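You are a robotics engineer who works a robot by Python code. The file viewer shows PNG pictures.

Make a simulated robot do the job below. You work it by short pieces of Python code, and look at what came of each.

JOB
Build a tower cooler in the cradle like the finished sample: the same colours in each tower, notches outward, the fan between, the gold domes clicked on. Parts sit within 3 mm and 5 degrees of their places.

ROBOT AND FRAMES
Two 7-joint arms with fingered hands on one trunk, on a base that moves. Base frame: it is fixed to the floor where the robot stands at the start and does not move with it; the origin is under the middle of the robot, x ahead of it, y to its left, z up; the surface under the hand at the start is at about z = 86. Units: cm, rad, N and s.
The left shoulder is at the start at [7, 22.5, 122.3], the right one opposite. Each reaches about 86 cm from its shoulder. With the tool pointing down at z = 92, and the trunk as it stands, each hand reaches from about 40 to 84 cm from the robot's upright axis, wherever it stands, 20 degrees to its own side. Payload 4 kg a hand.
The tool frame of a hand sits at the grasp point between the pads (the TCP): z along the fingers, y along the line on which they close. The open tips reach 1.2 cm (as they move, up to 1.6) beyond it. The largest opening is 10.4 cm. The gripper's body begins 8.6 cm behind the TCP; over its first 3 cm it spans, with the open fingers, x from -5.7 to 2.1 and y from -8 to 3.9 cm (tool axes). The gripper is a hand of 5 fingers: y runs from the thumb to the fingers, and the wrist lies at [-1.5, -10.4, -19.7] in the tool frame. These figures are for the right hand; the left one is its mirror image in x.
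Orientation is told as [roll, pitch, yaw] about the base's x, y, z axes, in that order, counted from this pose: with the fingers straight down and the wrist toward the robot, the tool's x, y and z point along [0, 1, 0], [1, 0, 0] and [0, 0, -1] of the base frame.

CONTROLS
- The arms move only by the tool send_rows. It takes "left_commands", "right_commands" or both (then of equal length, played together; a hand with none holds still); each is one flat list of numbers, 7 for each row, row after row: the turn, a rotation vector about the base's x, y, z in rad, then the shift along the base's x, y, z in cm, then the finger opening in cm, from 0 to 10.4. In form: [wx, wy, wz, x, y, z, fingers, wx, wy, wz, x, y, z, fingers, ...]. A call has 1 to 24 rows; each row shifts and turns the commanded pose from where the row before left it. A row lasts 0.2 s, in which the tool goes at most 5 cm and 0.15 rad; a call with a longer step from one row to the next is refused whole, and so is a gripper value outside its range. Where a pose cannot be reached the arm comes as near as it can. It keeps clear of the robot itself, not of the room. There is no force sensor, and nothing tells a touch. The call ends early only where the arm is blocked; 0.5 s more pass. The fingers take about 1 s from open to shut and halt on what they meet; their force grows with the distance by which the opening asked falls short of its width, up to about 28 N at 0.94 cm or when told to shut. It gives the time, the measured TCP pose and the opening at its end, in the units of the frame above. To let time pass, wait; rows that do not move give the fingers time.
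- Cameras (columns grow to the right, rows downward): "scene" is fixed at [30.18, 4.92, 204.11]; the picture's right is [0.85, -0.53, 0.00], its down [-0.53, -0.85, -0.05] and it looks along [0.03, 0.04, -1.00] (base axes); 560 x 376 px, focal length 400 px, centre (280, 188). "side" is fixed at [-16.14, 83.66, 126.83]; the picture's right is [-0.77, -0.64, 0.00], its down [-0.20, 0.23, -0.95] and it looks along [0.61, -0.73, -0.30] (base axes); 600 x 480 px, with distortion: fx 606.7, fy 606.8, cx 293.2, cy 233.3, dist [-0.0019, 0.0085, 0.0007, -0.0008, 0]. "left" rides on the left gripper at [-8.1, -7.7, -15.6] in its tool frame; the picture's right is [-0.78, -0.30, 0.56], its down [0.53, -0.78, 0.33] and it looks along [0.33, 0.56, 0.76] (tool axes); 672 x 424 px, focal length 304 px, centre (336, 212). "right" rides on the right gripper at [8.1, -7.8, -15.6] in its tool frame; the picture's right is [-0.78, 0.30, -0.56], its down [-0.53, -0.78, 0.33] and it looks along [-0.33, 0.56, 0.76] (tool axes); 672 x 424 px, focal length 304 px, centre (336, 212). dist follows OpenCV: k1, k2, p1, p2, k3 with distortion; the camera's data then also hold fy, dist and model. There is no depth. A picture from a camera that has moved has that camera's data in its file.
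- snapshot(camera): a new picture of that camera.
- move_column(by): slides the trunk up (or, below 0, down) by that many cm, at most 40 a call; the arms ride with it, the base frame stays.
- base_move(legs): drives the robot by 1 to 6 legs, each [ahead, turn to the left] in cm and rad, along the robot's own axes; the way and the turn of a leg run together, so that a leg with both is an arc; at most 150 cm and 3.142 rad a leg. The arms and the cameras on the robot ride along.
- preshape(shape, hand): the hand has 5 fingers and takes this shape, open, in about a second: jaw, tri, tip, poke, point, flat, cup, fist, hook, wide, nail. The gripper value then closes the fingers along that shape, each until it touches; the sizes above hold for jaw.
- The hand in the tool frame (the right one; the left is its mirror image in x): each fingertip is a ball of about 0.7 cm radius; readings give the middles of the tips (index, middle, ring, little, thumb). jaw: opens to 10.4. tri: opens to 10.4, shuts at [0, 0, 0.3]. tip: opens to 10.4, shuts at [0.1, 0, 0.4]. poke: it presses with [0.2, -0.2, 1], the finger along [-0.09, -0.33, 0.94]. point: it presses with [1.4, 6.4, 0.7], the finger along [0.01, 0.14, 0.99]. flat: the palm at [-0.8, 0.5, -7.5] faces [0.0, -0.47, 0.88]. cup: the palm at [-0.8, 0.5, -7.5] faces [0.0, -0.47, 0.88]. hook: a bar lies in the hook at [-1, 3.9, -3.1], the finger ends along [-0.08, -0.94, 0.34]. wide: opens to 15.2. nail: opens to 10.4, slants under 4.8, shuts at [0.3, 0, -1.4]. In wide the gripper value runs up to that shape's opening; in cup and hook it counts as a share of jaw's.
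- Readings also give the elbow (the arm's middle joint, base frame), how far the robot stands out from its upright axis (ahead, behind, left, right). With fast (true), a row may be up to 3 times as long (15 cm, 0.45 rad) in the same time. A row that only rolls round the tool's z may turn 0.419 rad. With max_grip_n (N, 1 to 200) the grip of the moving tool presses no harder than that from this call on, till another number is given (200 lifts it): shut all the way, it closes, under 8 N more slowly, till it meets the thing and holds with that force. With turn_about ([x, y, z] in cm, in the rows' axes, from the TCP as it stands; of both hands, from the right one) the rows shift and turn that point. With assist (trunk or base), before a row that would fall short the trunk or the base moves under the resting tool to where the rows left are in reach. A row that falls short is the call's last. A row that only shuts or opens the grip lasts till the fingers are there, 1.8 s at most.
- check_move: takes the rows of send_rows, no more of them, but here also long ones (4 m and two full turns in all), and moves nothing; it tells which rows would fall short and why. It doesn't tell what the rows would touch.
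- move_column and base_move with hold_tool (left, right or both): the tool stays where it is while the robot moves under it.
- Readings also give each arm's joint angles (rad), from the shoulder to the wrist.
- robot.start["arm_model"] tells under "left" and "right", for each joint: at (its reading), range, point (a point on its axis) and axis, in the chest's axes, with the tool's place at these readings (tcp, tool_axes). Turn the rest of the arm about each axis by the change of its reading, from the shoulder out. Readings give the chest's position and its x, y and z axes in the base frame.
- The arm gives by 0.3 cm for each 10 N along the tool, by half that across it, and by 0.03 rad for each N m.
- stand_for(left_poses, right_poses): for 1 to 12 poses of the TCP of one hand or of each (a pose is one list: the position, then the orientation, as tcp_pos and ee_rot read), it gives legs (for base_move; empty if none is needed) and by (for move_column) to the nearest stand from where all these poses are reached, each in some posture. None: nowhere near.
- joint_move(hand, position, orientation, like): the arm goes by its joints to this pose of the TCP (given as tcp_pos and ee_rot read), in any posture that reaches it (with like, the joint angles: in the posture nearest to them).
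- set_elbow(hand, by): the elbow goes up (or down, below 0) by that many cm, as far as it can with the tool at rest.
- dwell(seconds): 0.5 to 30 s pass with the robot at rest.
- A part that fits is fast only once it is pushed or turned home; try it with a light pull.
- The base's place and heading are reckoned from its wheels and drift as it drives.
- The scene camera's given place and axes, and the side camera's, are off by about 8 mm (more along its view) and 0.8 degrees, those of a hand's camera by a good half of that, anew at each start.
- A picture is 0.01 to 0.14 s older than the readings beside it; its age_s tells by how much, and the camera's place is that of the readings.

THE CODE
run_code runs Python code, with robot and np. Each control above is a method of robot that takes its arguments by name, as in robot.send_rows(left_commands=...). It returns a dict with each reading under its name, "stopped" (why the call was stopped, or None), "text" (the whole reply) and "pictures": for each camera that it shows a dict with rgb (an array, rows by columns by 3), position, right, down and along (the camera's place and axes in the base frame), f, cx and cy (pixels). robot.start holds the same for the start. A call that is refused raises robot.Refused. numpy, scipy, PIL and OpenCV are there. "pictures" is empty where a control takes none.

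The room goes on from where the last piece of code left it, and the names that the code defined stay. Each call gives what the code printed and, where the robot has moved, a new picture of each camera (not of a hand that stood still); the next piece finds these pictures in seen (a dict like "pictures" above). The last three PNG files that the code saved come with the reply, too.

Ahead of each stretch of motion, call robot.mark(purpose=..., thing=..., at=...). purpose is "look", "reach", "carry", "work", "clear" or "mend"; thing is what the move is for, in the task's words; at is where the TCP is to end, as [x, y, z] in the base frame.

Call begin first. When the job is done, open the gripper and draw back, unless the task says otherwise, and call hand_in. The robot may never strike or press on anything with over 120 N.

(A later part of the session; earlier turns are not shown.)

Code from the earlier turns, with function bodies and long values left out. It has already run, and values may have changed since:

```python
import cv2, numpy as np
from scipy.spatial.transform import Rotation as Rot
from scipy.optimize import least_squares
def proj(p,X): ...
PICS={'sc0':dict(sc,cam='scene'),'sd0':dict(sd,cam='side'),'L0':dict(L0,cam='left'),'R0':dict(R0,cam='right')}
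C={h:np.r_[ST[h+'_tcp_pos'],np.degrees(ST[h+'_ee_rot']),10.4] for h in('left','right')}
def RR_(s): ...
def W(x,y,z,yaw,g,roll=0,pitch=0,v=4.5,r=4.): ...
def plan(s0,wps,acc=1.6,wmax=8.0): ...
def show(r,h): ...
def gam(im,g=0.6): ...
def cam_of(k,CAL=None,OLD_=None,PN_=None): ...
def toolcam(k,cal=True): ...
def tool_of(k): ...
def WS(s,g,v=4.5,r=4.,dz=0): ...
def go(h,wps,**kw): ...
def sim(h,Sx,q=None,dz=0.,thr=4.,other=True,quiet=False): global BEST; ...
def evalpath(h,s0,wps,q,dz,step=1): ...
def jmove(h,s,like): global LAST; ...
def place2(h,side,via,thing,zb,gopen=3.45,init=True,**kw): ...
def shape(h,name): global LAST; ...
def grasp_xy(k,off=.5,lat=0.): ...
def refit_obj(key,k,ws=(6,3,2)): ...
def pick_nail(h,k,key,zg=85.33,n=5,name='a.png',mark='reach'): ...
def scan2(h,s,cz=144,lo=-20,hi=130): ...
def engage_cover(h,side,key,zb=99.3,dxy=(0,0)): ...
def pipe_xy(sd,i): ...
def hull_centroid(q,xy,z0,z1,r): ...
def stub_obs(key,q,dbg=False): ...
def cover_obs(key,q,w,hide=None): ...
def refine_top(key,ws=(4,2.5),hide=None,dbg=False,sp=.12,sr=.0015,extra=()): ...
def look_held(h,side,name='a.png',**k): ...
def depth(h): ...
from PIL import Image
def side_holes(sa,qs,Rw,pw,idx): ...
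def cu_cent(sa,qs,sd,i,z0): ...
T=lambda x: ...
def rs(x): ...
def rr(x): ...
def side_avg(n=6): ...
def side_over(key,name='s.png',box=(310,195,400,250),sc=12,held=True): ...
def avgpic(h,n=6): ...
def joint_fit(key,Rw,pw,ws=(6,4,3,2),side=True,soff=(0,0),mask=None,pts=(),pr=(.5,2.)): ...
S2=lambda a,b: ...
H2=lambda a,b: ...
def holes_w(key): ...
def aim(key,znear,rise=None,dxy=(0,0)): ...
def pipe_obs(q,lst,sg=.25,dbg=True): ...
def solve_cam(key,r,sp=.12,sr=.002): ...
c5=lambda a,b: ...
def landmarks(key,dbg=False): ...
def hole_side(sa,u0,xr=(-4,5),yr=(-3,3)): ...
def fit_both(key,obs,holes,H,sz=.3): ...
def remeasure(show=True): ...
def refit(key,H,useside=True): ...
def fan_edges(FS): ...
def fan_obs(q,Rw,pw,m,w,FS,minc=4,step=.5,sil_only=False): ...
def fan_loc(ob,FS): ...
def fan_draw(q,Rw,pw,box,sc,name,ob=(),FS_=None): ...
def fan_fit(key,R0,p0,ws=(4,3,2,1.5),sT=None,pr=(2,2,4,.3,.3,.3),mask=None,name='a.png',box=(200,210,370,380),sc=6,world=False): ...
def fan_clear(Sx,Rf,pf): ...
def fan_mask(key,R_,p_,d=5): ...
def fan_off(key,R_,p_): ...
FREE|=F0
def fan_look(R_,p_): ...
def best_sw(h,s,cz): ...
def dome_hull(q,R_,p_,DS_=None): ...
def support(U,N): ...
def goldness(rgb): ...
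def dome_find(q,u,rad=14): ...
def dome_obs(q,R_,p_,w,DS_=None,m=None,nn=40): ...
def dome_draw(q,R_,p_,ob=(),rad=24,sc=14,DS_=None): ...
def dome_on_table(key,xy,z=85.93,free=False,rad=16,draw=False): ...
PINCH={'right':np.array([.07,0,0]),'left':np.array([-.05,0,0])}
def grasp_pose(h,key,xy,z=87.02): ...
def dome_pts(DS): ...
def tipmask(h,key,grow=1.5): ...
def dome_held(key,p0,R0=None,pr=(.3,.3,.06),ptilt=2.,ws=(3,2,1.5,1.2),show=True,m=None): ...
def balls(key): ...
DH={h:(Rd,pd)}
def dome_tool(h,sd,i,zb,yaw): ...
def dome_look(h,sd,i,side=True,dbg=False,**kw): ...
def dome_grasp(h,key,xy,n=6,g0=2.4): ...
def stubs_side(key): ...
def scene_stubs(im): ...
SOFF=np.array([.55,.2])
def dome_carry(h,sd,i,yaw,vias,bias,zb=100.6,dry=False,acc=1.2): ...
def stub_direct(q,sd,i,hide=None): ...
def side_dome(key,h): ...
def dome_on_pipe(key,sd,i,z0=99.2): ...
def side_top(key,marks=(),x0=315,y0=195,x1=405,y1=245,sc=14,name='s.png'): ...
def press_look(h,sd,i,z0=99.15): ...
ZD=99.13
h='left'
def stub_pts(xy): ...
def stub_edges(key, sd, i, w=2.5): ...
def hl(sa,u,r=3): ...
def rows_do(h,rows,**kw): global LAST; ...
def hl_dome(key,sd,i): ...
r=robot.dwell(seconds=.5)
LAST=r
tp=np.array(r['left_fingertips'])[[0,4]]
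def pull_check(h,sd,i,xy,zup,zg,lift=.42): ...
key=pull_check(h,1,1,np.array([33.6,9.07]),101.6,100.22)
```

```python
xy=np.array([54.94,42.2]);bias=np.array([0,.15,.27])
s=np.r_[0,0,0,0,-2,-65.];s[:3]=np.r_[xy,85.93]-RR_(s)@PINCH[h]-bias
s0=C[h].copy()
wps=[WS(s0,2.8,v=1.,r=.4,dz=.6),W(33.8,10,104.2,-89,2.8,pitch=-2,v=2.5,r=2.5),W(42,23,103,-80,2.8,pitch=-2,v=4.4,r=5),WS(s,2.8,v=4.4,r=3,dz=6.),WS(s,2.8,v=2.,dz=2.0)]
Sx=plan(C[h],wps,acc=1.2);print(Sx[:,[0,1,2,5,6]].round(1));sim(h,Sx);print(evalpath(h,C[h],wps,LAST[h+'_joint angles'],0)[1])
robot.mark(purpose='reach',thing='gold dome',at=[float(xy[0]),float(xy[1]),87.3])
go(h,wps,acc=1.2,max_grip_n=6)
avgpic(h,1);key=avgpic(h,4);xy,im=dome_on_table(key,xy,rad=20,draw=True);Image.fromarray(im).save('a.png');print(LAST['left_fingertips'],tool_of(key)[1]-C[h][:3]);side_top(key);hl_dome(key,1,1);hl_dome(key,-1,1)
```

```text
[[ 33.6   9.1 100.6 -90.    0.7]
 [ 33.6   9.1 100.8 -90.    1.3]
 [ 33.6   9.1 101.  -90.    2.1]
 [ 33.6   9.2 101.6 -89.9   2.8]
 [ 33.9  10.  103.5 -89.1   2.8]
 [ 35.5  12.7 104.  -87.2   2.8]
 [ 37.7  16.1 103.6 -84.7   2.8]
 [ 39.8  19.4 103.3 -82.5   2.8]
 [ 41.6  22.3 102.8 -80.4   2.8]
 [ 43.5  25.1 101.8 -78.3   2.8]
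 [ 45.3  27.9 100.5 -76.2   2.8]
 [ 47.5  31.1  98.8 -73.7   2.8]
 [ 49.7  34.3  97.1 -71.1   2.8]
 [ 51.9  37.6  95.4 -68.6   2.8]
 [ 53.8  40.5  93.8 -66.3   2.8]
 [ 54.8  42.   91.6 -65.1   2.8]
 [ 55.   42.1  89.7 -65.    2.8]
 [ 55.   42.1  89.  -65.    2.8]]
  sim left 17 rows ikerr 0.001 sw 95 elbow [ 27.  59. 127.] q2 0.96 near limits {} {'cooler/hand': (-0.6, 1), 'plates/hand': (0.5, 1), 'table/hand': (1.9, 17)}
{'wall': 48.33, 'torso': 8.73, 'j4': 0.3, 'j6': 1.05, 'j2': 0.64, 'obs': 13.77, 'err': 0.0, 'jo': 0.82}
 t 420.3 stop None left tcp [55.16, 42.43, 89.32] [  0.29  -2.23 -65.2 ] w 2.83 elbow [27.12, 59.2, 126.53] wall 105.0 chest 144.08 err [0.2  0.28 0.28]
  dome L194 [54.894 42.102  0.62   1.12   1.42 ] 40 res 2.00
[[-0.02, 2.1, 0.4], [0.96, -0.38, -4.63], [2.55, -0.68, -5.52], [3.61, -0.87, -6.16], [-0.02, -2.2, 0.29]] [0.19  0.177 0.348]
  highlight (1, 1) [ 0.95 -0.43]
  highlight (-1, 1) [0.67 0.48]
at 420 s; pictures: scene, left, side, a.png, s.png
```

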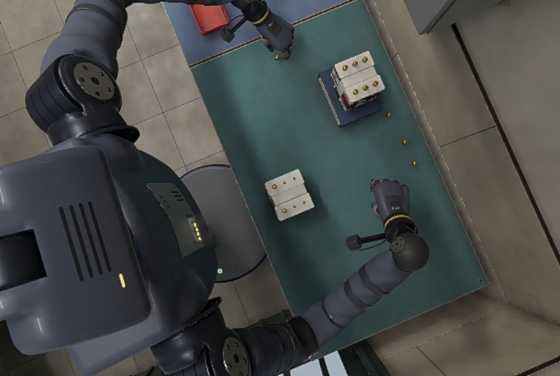

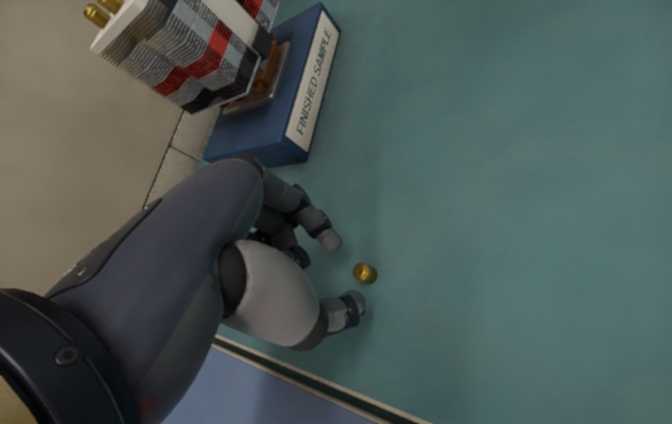

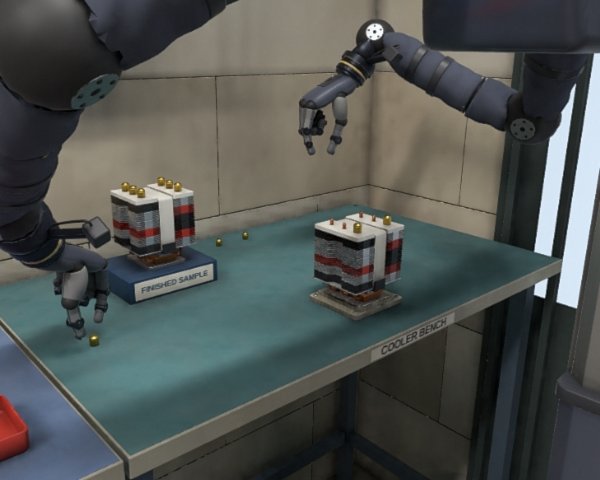

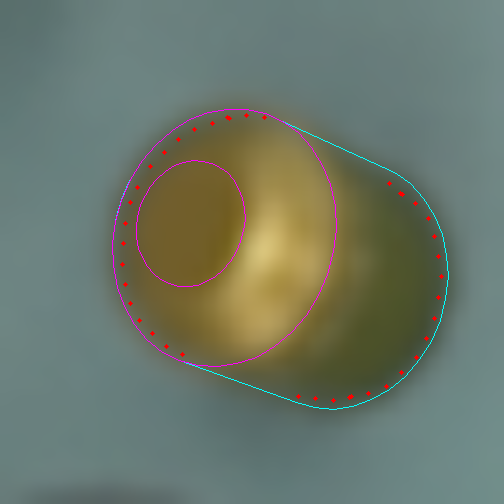

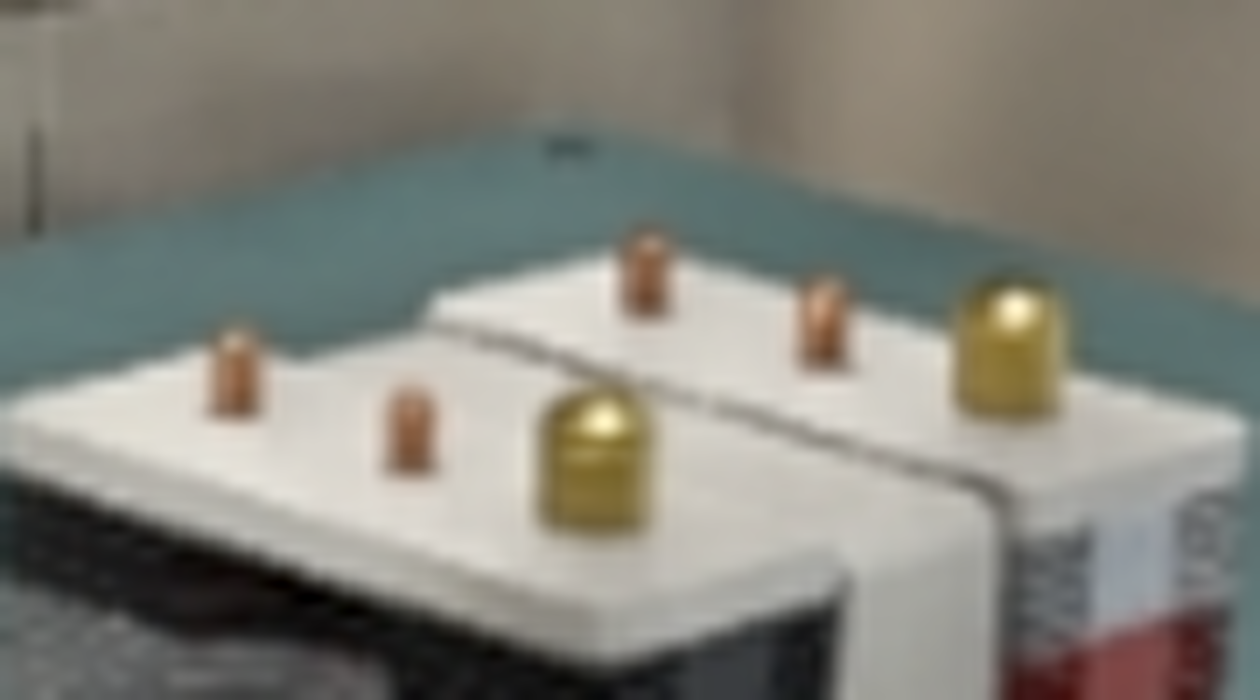

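```python
def hl(sa,u,r=2):
    y0,x0=int(u[1])-r,int(u[0])-r;p=sa[y0:y0+2*r+1,x0:x0+2*r+1];v=p[...,0]+p[...,1]-1.0*np.clip(40-(p[...,0]-p[...,2]),0,None)*4;w=np.clip(v-(v.max()*.6),0,None);yy,xx=np.mgrid[y0:y0+2*r+1,x0:x0+2*r+1];return np.array([(w*(xx+.5)).sum(),(w*(yy+.5)).sum()])/w.sum()
hl_dome(key,1,1);hl_dome(key,-1,1)
PINCH['left']=np.array([-.1,.0,1.36])
k2=dome_grasp(h,key,xy,n=6,g0=2.8)
Image.fromarray(cv2.resize(gam(PICS['s'+k2]['rgb'],.7)[315:360,70:120],None,fx=14,fy=14,interpolation=cv2.INTER_CUBIC)).save('s.png')
```

```text
highlight (1, 1) [0.47 0.58]
  highlight (-1, 1) [0.67 0.48]
 t 422.7 stop None left tcp [54.75, 42.31, 87.25] [  0.29  -2.23 -65.2 ] w 0.84 elbow [27.11, 58.03, 125.17] wall 103.9 chest 144.08 err [-0.02  0.3   0.31]
  tips [[-0.13, 0.71, 0.45], [-0.01, -1.39, 0.3]]
  dome held: n 24 res 0.22 bottom [ 0.335 -0.359  1.416] up [-0.001  0.081 -0.997]
  tcp [54.751 42.189 87.348] lean in world [ 0.6 -2.4]
at 423 s; pictures: scene, left, side, a.png, s.png
```

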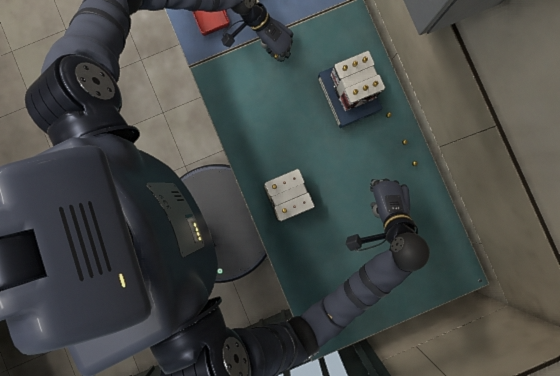

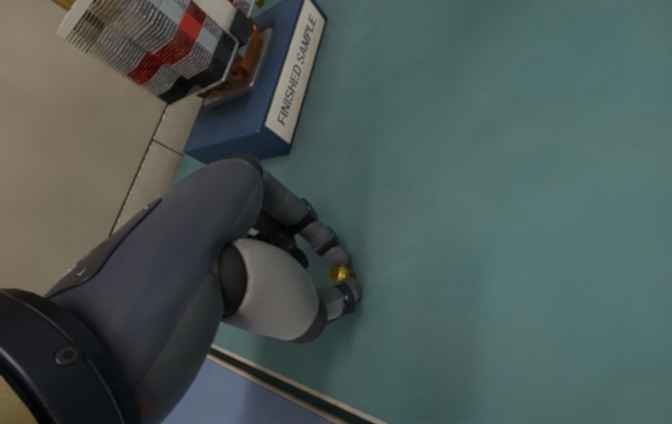

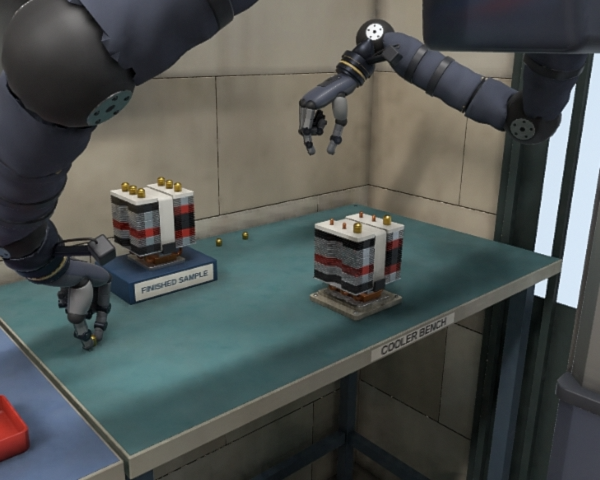

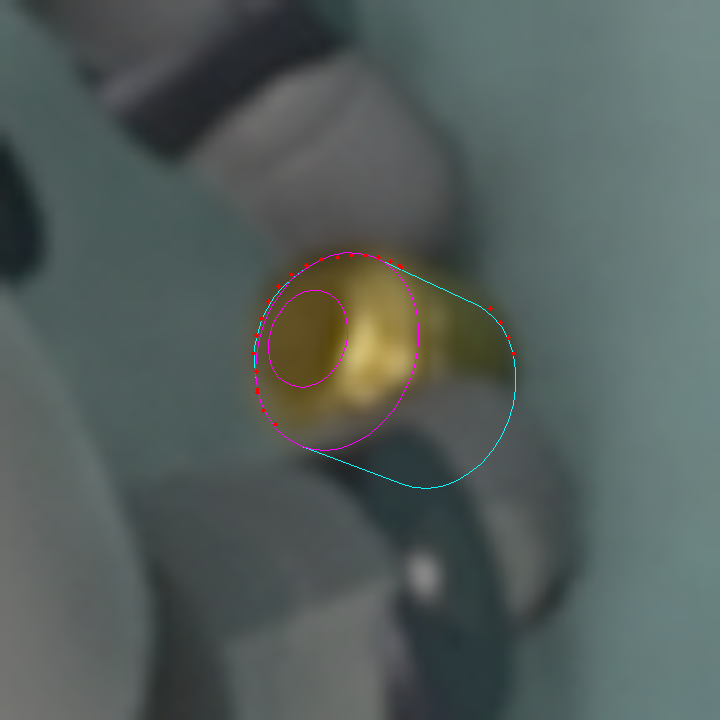

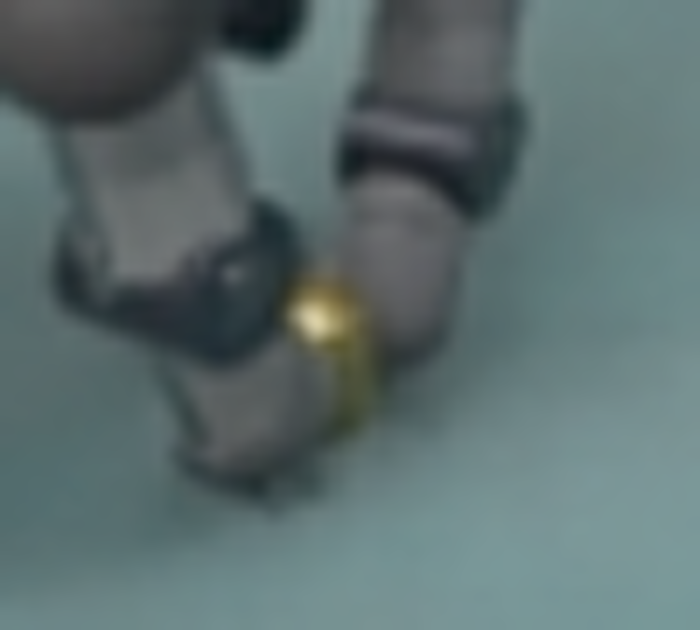

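```python
robot.mark(purpose='mend',thing='gold dome',at=[55.1,42.5,87.3])
RT,pT=tool_of(k2);pw=pT+RT@DH[h][1];print(pw)
d=RT@np.r_[DH[h][1][:2]+DH[h][0][:2,2]*.85-[-.1,.03],0];print(d)
rows_do(h,[[0,0,0,0,0,0,2.3],[0,0,0,d[0]*.45,d[1]*.45,0,2.3],[0,0,0,d[0]*.45,d[1]*.45,0,2.3]])
avgpic(h,1);key=avgpic(h,4);xy,im=dome_on_table(key,pw[:2],rad=14,draw=True);Image.fromarray(im).save('a.png');RT,pT=tool_of(key);print(RT.T@(np.r_[xy,85.93]-pT))
```

```text
[54.936 42.608 85.921]
[ 0.261  0.471 -0.01 ]
 t 424.5 stop None left tcp [54.95, 42.57, 87.32] [  0.34  -2.12 -65.2 ] w 2.17 elbow [27.11, 58.03, 125.17] wall 103.9 chest 144.08 err [-0.05  0.13  0.38]
  tips [[-0.07, 1.79, 0.4], [-0.05, -1.94, 0.31]]
  dome L198 [54.794 42.559  0.62   1.12   1.42 ] 40 res 1.16
[-0.063 -0.013  1.401]
at 425 s; pictures: scene, left, side, a.png
```

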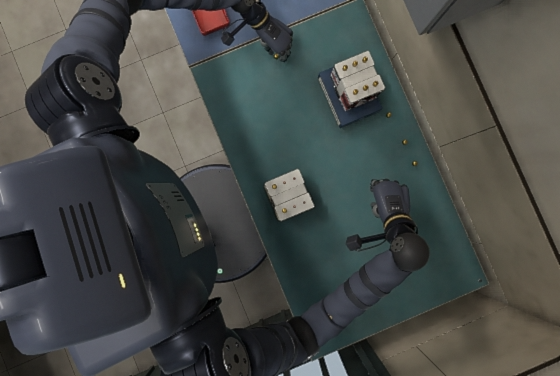

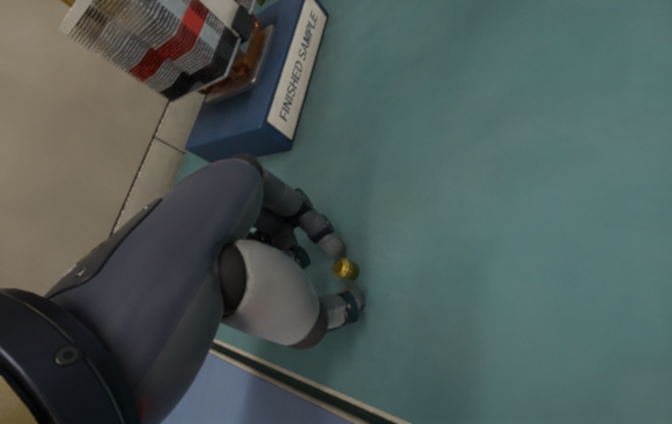

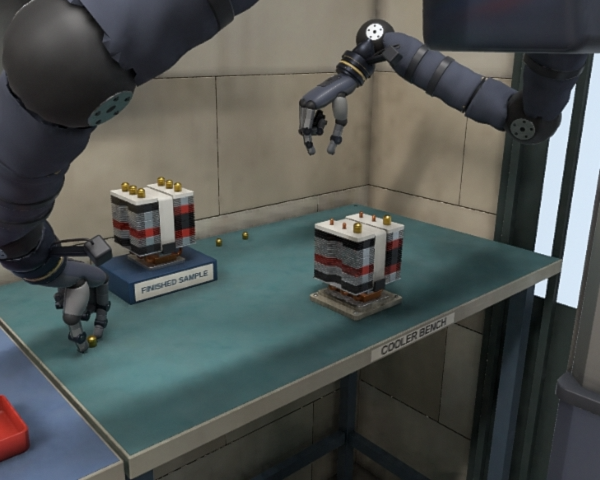

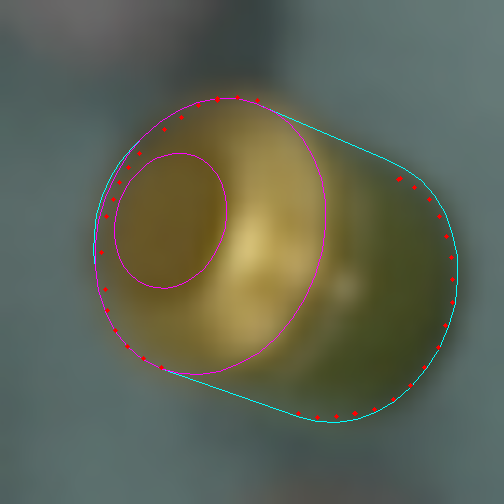

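```python
rows_do(h,[[0,0,0,0,0,0,.5],[0,0,0,0,0,0,.5]],max_grip_n=6)
avgpic(h,1);k2=avgpic(h,3);RT,pT=tool_of(k2);Rd,pd,im=dome_held(k2,np.r_[PINCH[h][:2],pT[2]-85.93],R0=RT.T@np.eye(3),pr=(.4,.4,.03),ptilt=5);print('  tcp',pT,'lean in world',np.degrees((RT@Rd)[:2,2]).round(1));Image.fromarray(im).save('a.png');DH[h]=(Rd,pd)
dome_carry(h,1,0,-90,[(52,38,100,-68),(39,18,104,-86)],np.array([0.1,.2,.3]),dry=True)
```

```text
t 425.8 stop None left tcp [54.92, 42.58, 87.31] [  0.4   -2.23 -65.26] w 0.81 elbow [27.11, 58.03, 125.17] wall 103.9 chest 144.08 err [-0.08  0.14  0.37]
  tips [[-0.11, 0.93, 0.41], [0.05, -1.44, 0.29]]
  dome held: n 28 res 0.15 bottom [-0.062 -0.192  1.394] up [-0.075 -0.065 -0.995]
  tcp [54.8   42.632 87.324] lean in world [-6.5  3.5]
  sim left 16 rows ikerr 0.000 sw 63 elbow [ 33.  50. 122.] q2 0.62 near limits {} {'table/hand': (0.2, 1), 'plates/hand': (1.5, 16), 'cooler/hand': (0.4, 16)}
   {'wall': 48.44, 'torso': 11.38, 'j4': 0.36, 'j6': 1.09, 'j2': 0.62, 'obs': 13.45, 'err': 0.0, 'jo': 0.83}
[[ 55.   42.4  86.9 -65. ]
 [ 55.   42.4  87.7 -65. ]
 [ 54.9  42.3  89.6 -65.1]
 [ 54.2  41.2  92.4 -65.8]
 [ 53.2  39.7  95.9 -66.8]
 [ 52.   38.   98.8 -68.1]
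 [ 50.3  35.4 100.5 -70.4]
 [ 48.2  32.2 101.2 -73.2]
 [ 45.9  28.7 101.9 -76.4]
 [ 43.7  25.2 102.6 -79.5]
 [ 41.4  21.7 103.3 -82.6]
 [ 39.6  18.7 103.7 -85.2]
 [ 38.2  15.4 103.8 -87.2]
 [ 37.2  12.1 103.6 -88.8]
 [ 36.4   9.7 103.2 -89.9]
 [ 36.2   8.8 102.3 -90. ]
 [ 36.    8.4 101.7 -90. ]]
at 426 s; pictures: scene, left, side, a.png
```

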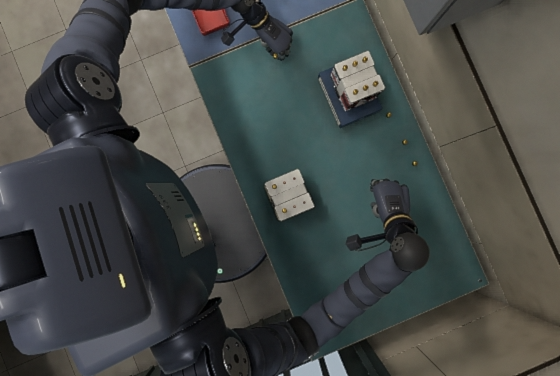

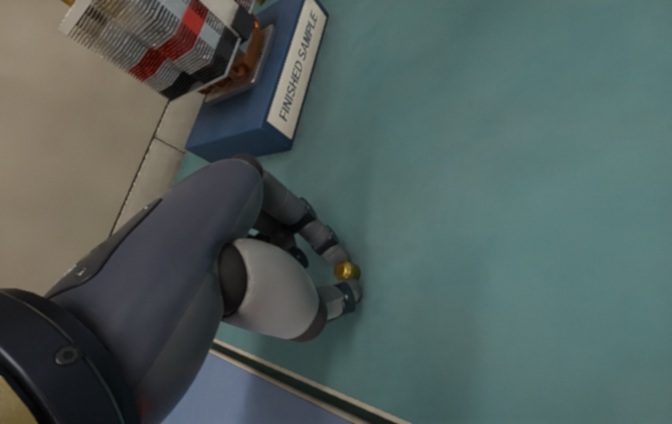

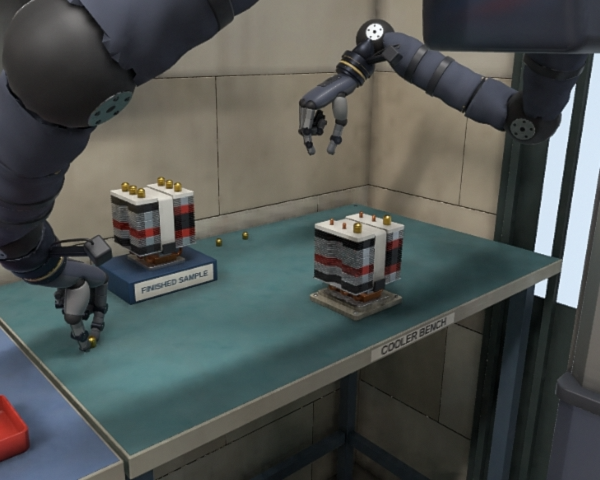

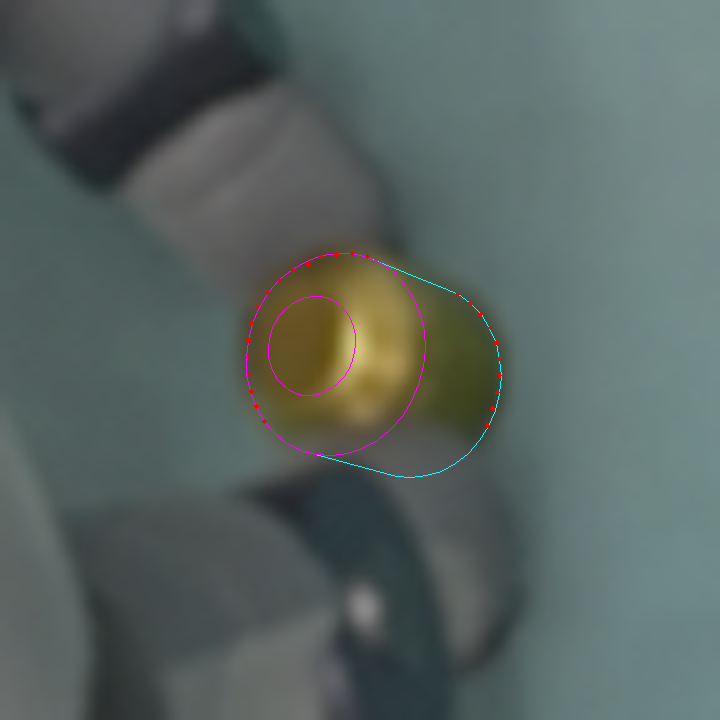

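```python
EB={'left':.35,'right':0.}
def dome_held(key,p0,R0=None,pr=(.3,.3,.06),ptilt=2.,ws=(3,2,1.5,1.2),show=True,m=None,pb=.15):
    h=PICS[key]['cam'];qh=toolcam(key);R0=np.diag([1.,-1,-1]) if R0 is None else R0;x=np.r_[np.zeros(5),EB[h]];m=tipmask(h,key) if m is None else m
    Tf=lambda x:(lambda R_:(R_,p0+x[2:5]+R0[:,2]*.85-R_[:,2]*.85))(Rot.from_rotvec([x[0],x[1],0]).as_matrix()@R0)
    for w in ws:
        ob=dome_obs(qh,*Tf(x),w,m=m);N=np.array([o[0] for o in ob]);d=np.array([o[1] for o in ob])
        f=lambda x:np.r_[(support(dome_hull(qh,*Tf(x)),N)-x[5]-d)/.4*.6,x[:2]/np.radians(ptilt),x[2:5]/pr,(x[5]-EB[h])/pb]
        x=least_squares(f,x,loss='soft_l1').x
    R_,p_=Tf(x);print('  dome held: n',len(ob),'res %.2f'%np.median(np.abs(f(x)[:len(ob)])),'bottom',p_.round(3),'up',R_[:,2].round(3),'edge %.2f'%x[5])
    return R_,p_,dome_draw(qh,R_,p_,ob,rad=36,sc=10)
Rd,pd,im=dome_held(k2,np.r_[PINCH[h][:2],pT[2]-85.93],R0=RT.T@np.eye(3),pr=(.4,.4,.03),ptilt=5);print('lean in world',np.degrees((RT@Rd)[:2,2]).round(1));DH[h]=(Rd,pd)
def dome_carry(h,sd,i,yaw,vias,bias,zb=100.6,dry=False,acc=1.2):
    g=C[h][6];sT=dome_tool(h,sd,i,zb,yaw);sT[:3]-=bias;s0=C[h].copy();v0=s0.copy();v0[2]+=2.5
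    vs=[np.r_[v[:3],s0[3],s0[4],v[3]] for v in vias];d=vs[-1][:2]-sT[:2];v2=sT.copy();v2[2]+=2.2
    wps=[WS(v0,g,v=2.,r=1.5)]+[WS(v,g,v=4.3,r=4) for v in vs]+[WS(v2,g,v=4.,r=1.2),WS(sT,g,v=.8)]
    Sx=plan(C[h],wps,acc=acc);sim(h,Sx);m=evalpath(h,C[h],wps,LAST[h+'_joint angles'],0)[1];print('  ',m)
    if dry: print(Sx[:,[0,1,2,5]].round(1));return
    assert m['wall']>3
    robot.mark(purpose='carry',thing='gold dome',at=[float(sT[0]),float(sT[1]),100.5]);go(h,wps,acc=acc);print('  tips',np.array(LAST[h+'_fingertips'])[[0,4]].tolist())
dome_carry(h,1,0,-90,[(52,38,100,-68),(39,18,104,-86)],np.array([-.03,.2,.33]),zb=100.5)
avgpic(h,1);key,e,pw,Rw=dome_look(h,1,0,pr=(.2,.2,.06),ptilt=4);o=stub_edges(key,1,0)
qs=cam_of('s'+key);sa=PICS['s'+key]['rgb'].astype(float);u2=proj(qs,np.r_[pipe_xy(1,0),pw[2]+1.25])[0];print(hl(sa,u2+SOFF)-u2)
```

```text
dome held: n 29 res 0.11 bottom [-0.109 -0.225  1.396] up [ 0.005  0.009 -1.   ] edge 0.37
lean in world [-0.6  1.5]
  sim left 17 rows ikerr 0.001 sw 63 elbow [ 33.  50. 122.] q2 0.62 near limits {} {'table/hand': (0.2, 1), 'cooler/hand': (0.2, 17), 'plates/hand': (1.3, 17)}
   {'wall': 48.43, 'torso': 11.3, 'j4': 0.36, 'j6': 1.08, 'j2': 0.62, 'obs': 13.51, 'err': 0.0, 'jo': 0.83}
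 t 429.7 stop None left tcp [36.29, 8.55, 101.9] [  0.4   -2.29 -89.95] w 0.8 elbow [32.64, 50.29, 122.26] wall 97.0 chest 144.03 err [0.07 0.14 0.33]
  tips [[-0.05, 1.03, 0.35], [0.05, -1.44, 0.29]]
  dome held: n 30 res 0.38 bottom [-0.125 -0.2    1.384] up [ 0.03   0.029 -0.999] edge 0.25
  top: stubs 1 edges 19 res [-0.2 -0.7] 0.34 PN [ 0.   -0.01  0.02] [ 0.09 -0.01  0.04] tool-cmd [0.15 0.12 0.37]
  dome need [-0.174  0.11 ] bottom z 100.55 lean [1.4 0.6]
  stub (1, 0) n 13 px [-1.88  0.36  0.47] world [ 0.139 -0.045]
[0.575 0.325]
at 430 s; pictures: scene, left, side, a.png, s.png
```

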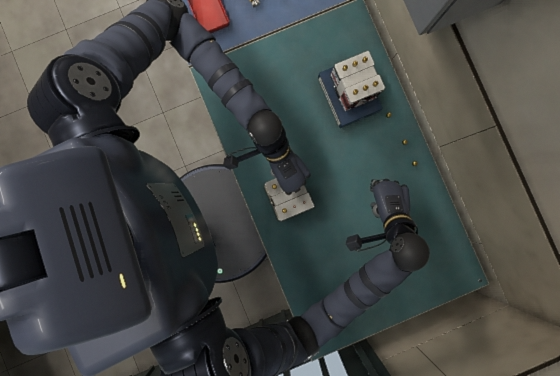

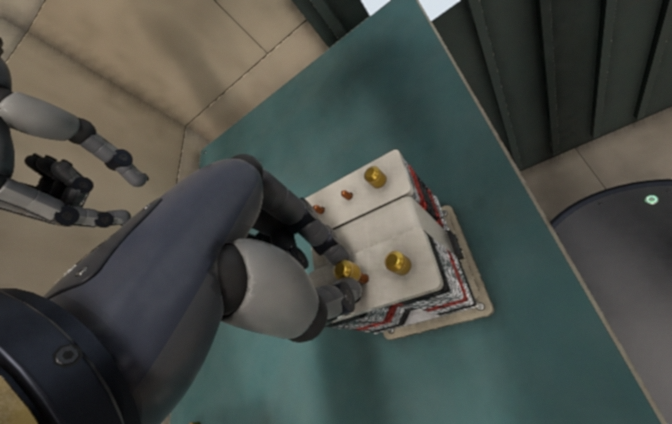

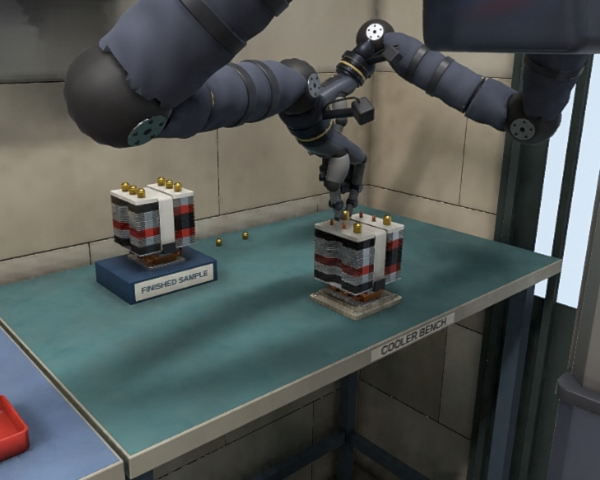

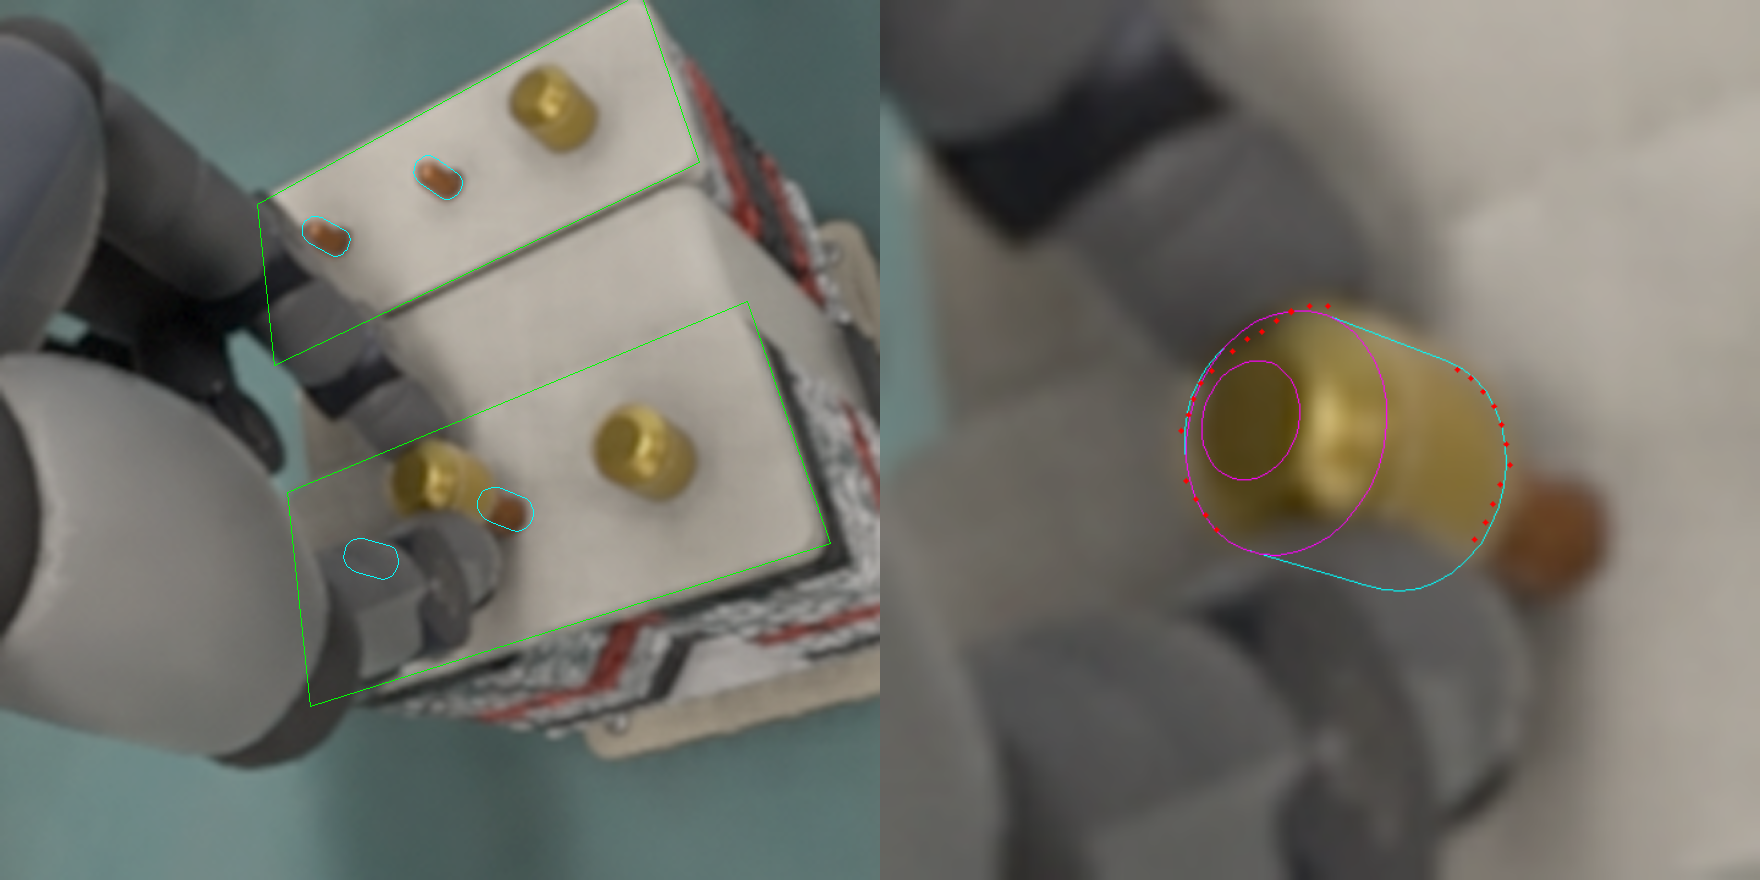

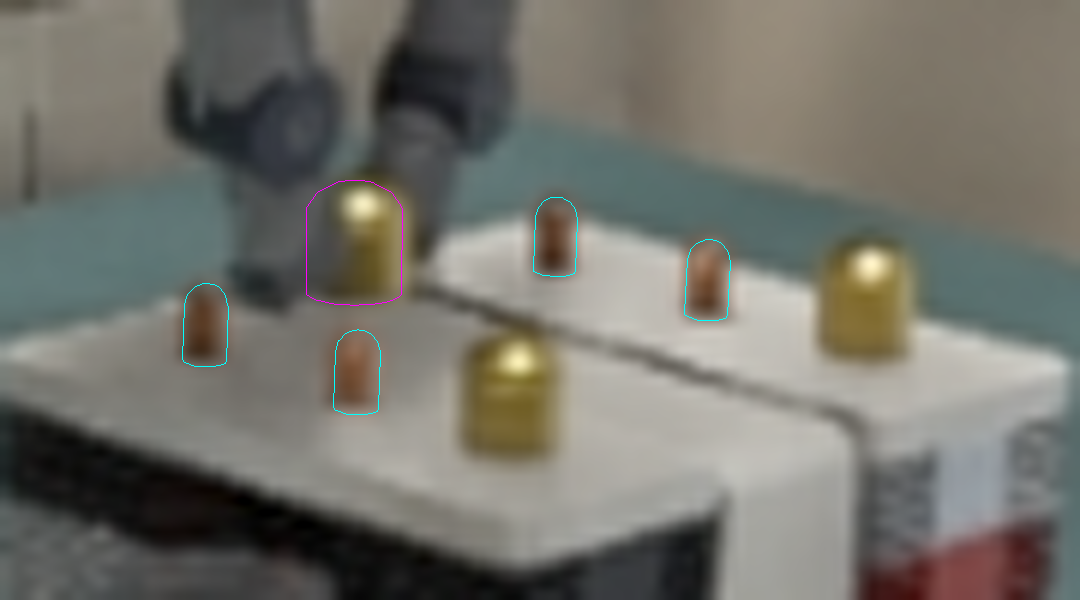

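```python
Rw1,pw1,im=dome_on_pipe(key,1,1,z0=ZD)
s=C[h].copy();s[:2]+=[-.02,.08];s1=s.copy();s1[2]-=.3;s[2]-=.9
go(h,[WS(s1,.5,v=.4,r=.1),WS(s,.5,v=.35)],acc=.5);print(np.array(LAST['left_fingertips'])[[0,4]])
avgpic(h,1);key,e,pw,Rw=dome_look(h,1,0,pr=(.2,.2,.12),ptilt=5)
qs=cam_of('s'+key);sa=PICS['s'+key]['rgb'].astype(float);u2=proj(qs,np.r_[pipe_xy(1,0),pw[2]+1.25])[0];print(hl(sa,u2+SOFF)-u2)
```

```text
dome held: n 40 res 0.27 bottom [-2.983 -0.86   2.645] up [-0.016  0.055 -0.998] edge 0.41
  dome off pipe [0.09  0.045] bottom z 99.25 lean [-1.2 -0.9]
 t 430.6 stop None left tcp [36.33, 8.61, 101.09] [  0.4   -2.29 -89.95] w 0.72 elbow [32.52, 50.6, 121.93] wall 97.3 chest 144.03 err [0.13 0.12 0.42]
[[-0.05  1.03  0.35]
 [ 0.05 -1.44  0.29]]
  dome held: n 30 res 0.29 bottom [-0.163 -0.182  1.372] up [ 0.052 -0.007 -0.999] edge 0.30
  top: stubs 1 edges 17 res [-0.2 -0.4] 0.48 PN [ 0.02 -0.02  0.01] [ 0.16 -0.01 -0.04] tool-cmd [0.17 0.15 0.25]
  dome need [-0.133  0.026] bottom z 99.54 lean [2.6 2.8]
[0.075 0.181]
at 431 s; pictures: scene, left, side, a.png, s.png
```

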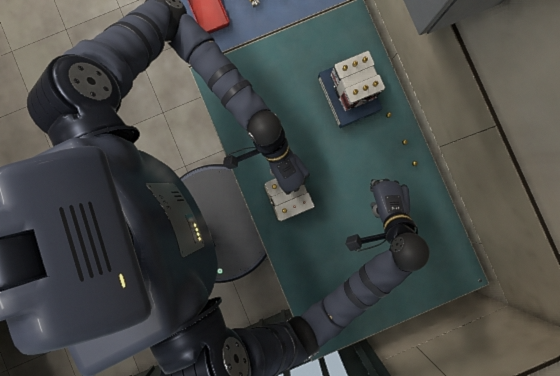

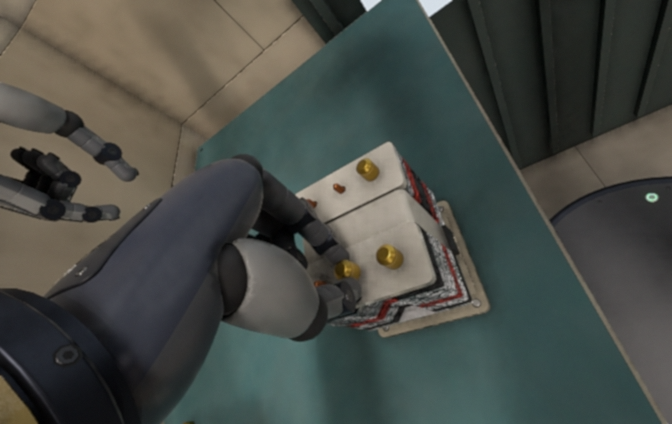

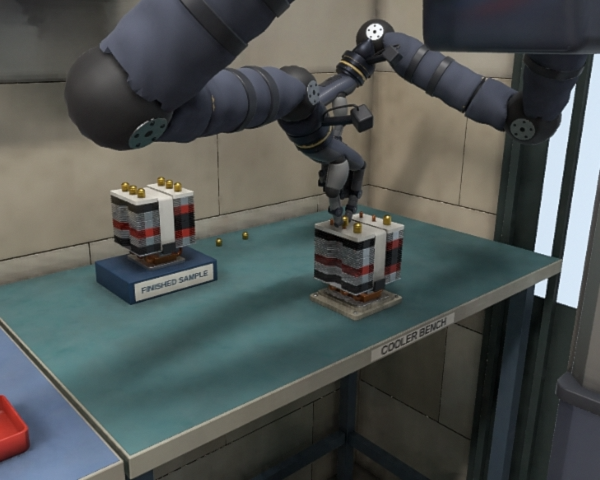

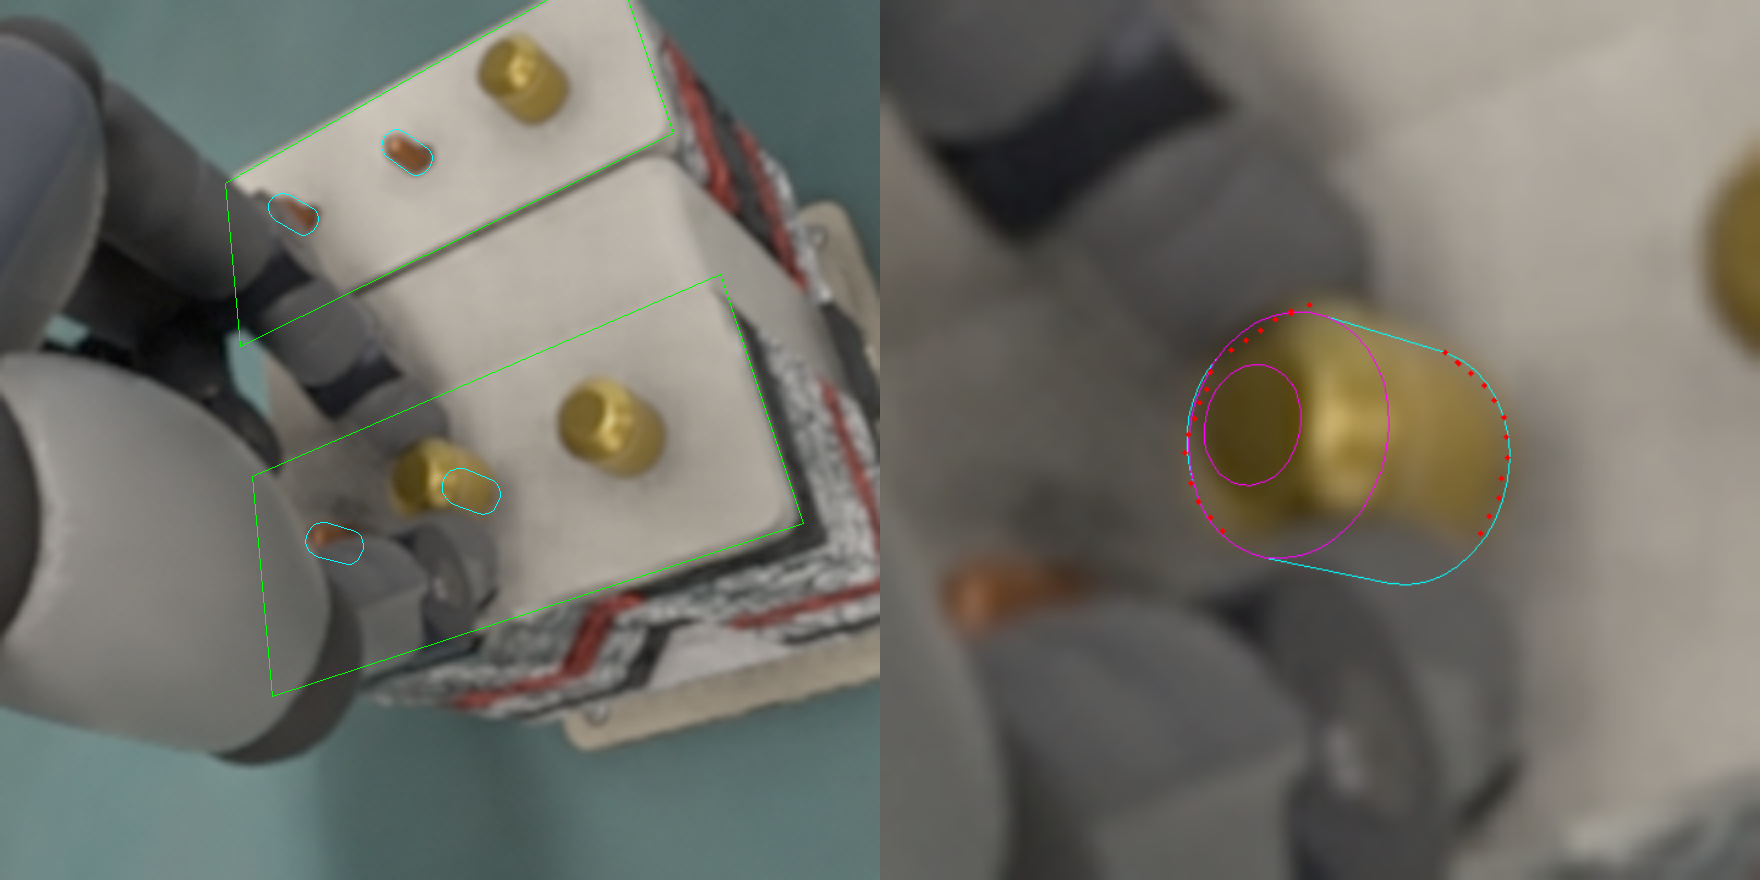

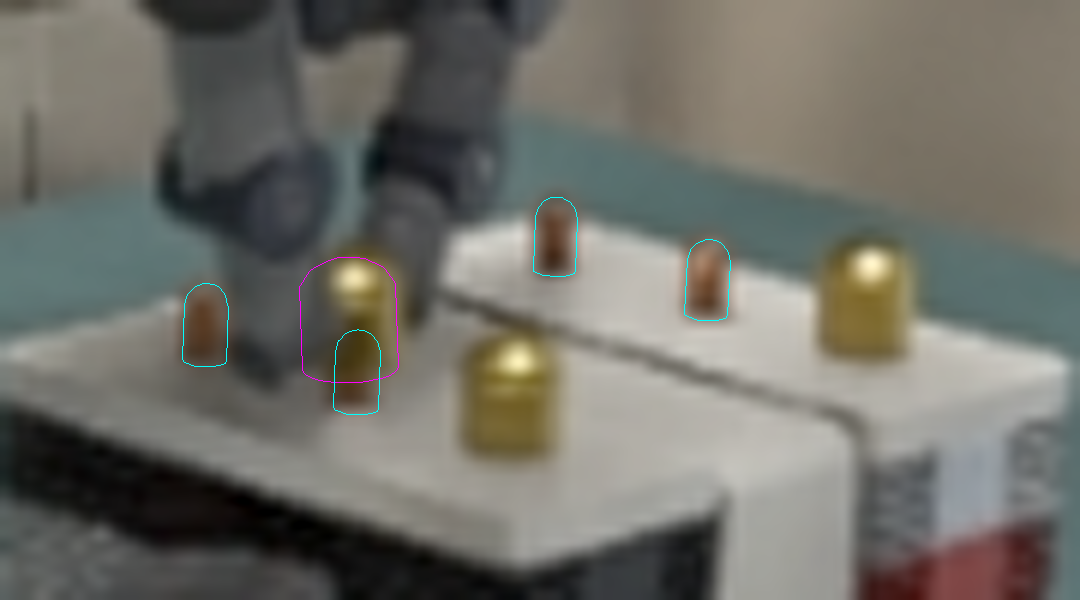

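```python
rows_do(h,[[0,0,0,-.02,0,-.12,.5],[0,0,0,-.02,0,-.11,.5],[0,0,0,0,0,0,.5],[0,0,0,0,0,0,2.],[0,0,0,0,.03,.35,2.],[0,0,0,0,.05,.55,2.],[0,0,0,0,.03,.3,2.]])
FREE.discard((1,0))
key=press_look(h,1,0,z0=99.25);hl_dome(key,1,0)
```

```text
t 433.3 stop None left tcp [36.26, 8.97, 101.77] [  0.4   -2.29 -89.95] w 2.09 elbow [32.59, 50.57, 122.28] wall 97.3 chest 144.03 err [0.1  0.37 0.13]
  tips [[0.07, 1.67, 0.4], [-0.01, -1.77, 0.29]]
  top: stubs 1 edges 16 res [-0.2 -0.5] 0.42 PN [ 0.01 -0.01  0.02] [ 0.08 -0.02  0.02] tool-cmd [0.18 0.19 0.23]
  tool [ 36.34   8.79 101.87]
  dome held: n 39 res 0.16 bottom [-0.21  -0.109  2.451] up [-0.032  0.03  -0.999] edge 0.41
  dome off pipe [0.065 0.018] bottom z 99.42 lean [-2.2  0.6]
  highlight (1, 0) [ 0.69 -0.34]
at 433 s; pictures: scene, left, side, s.png, a.png
```

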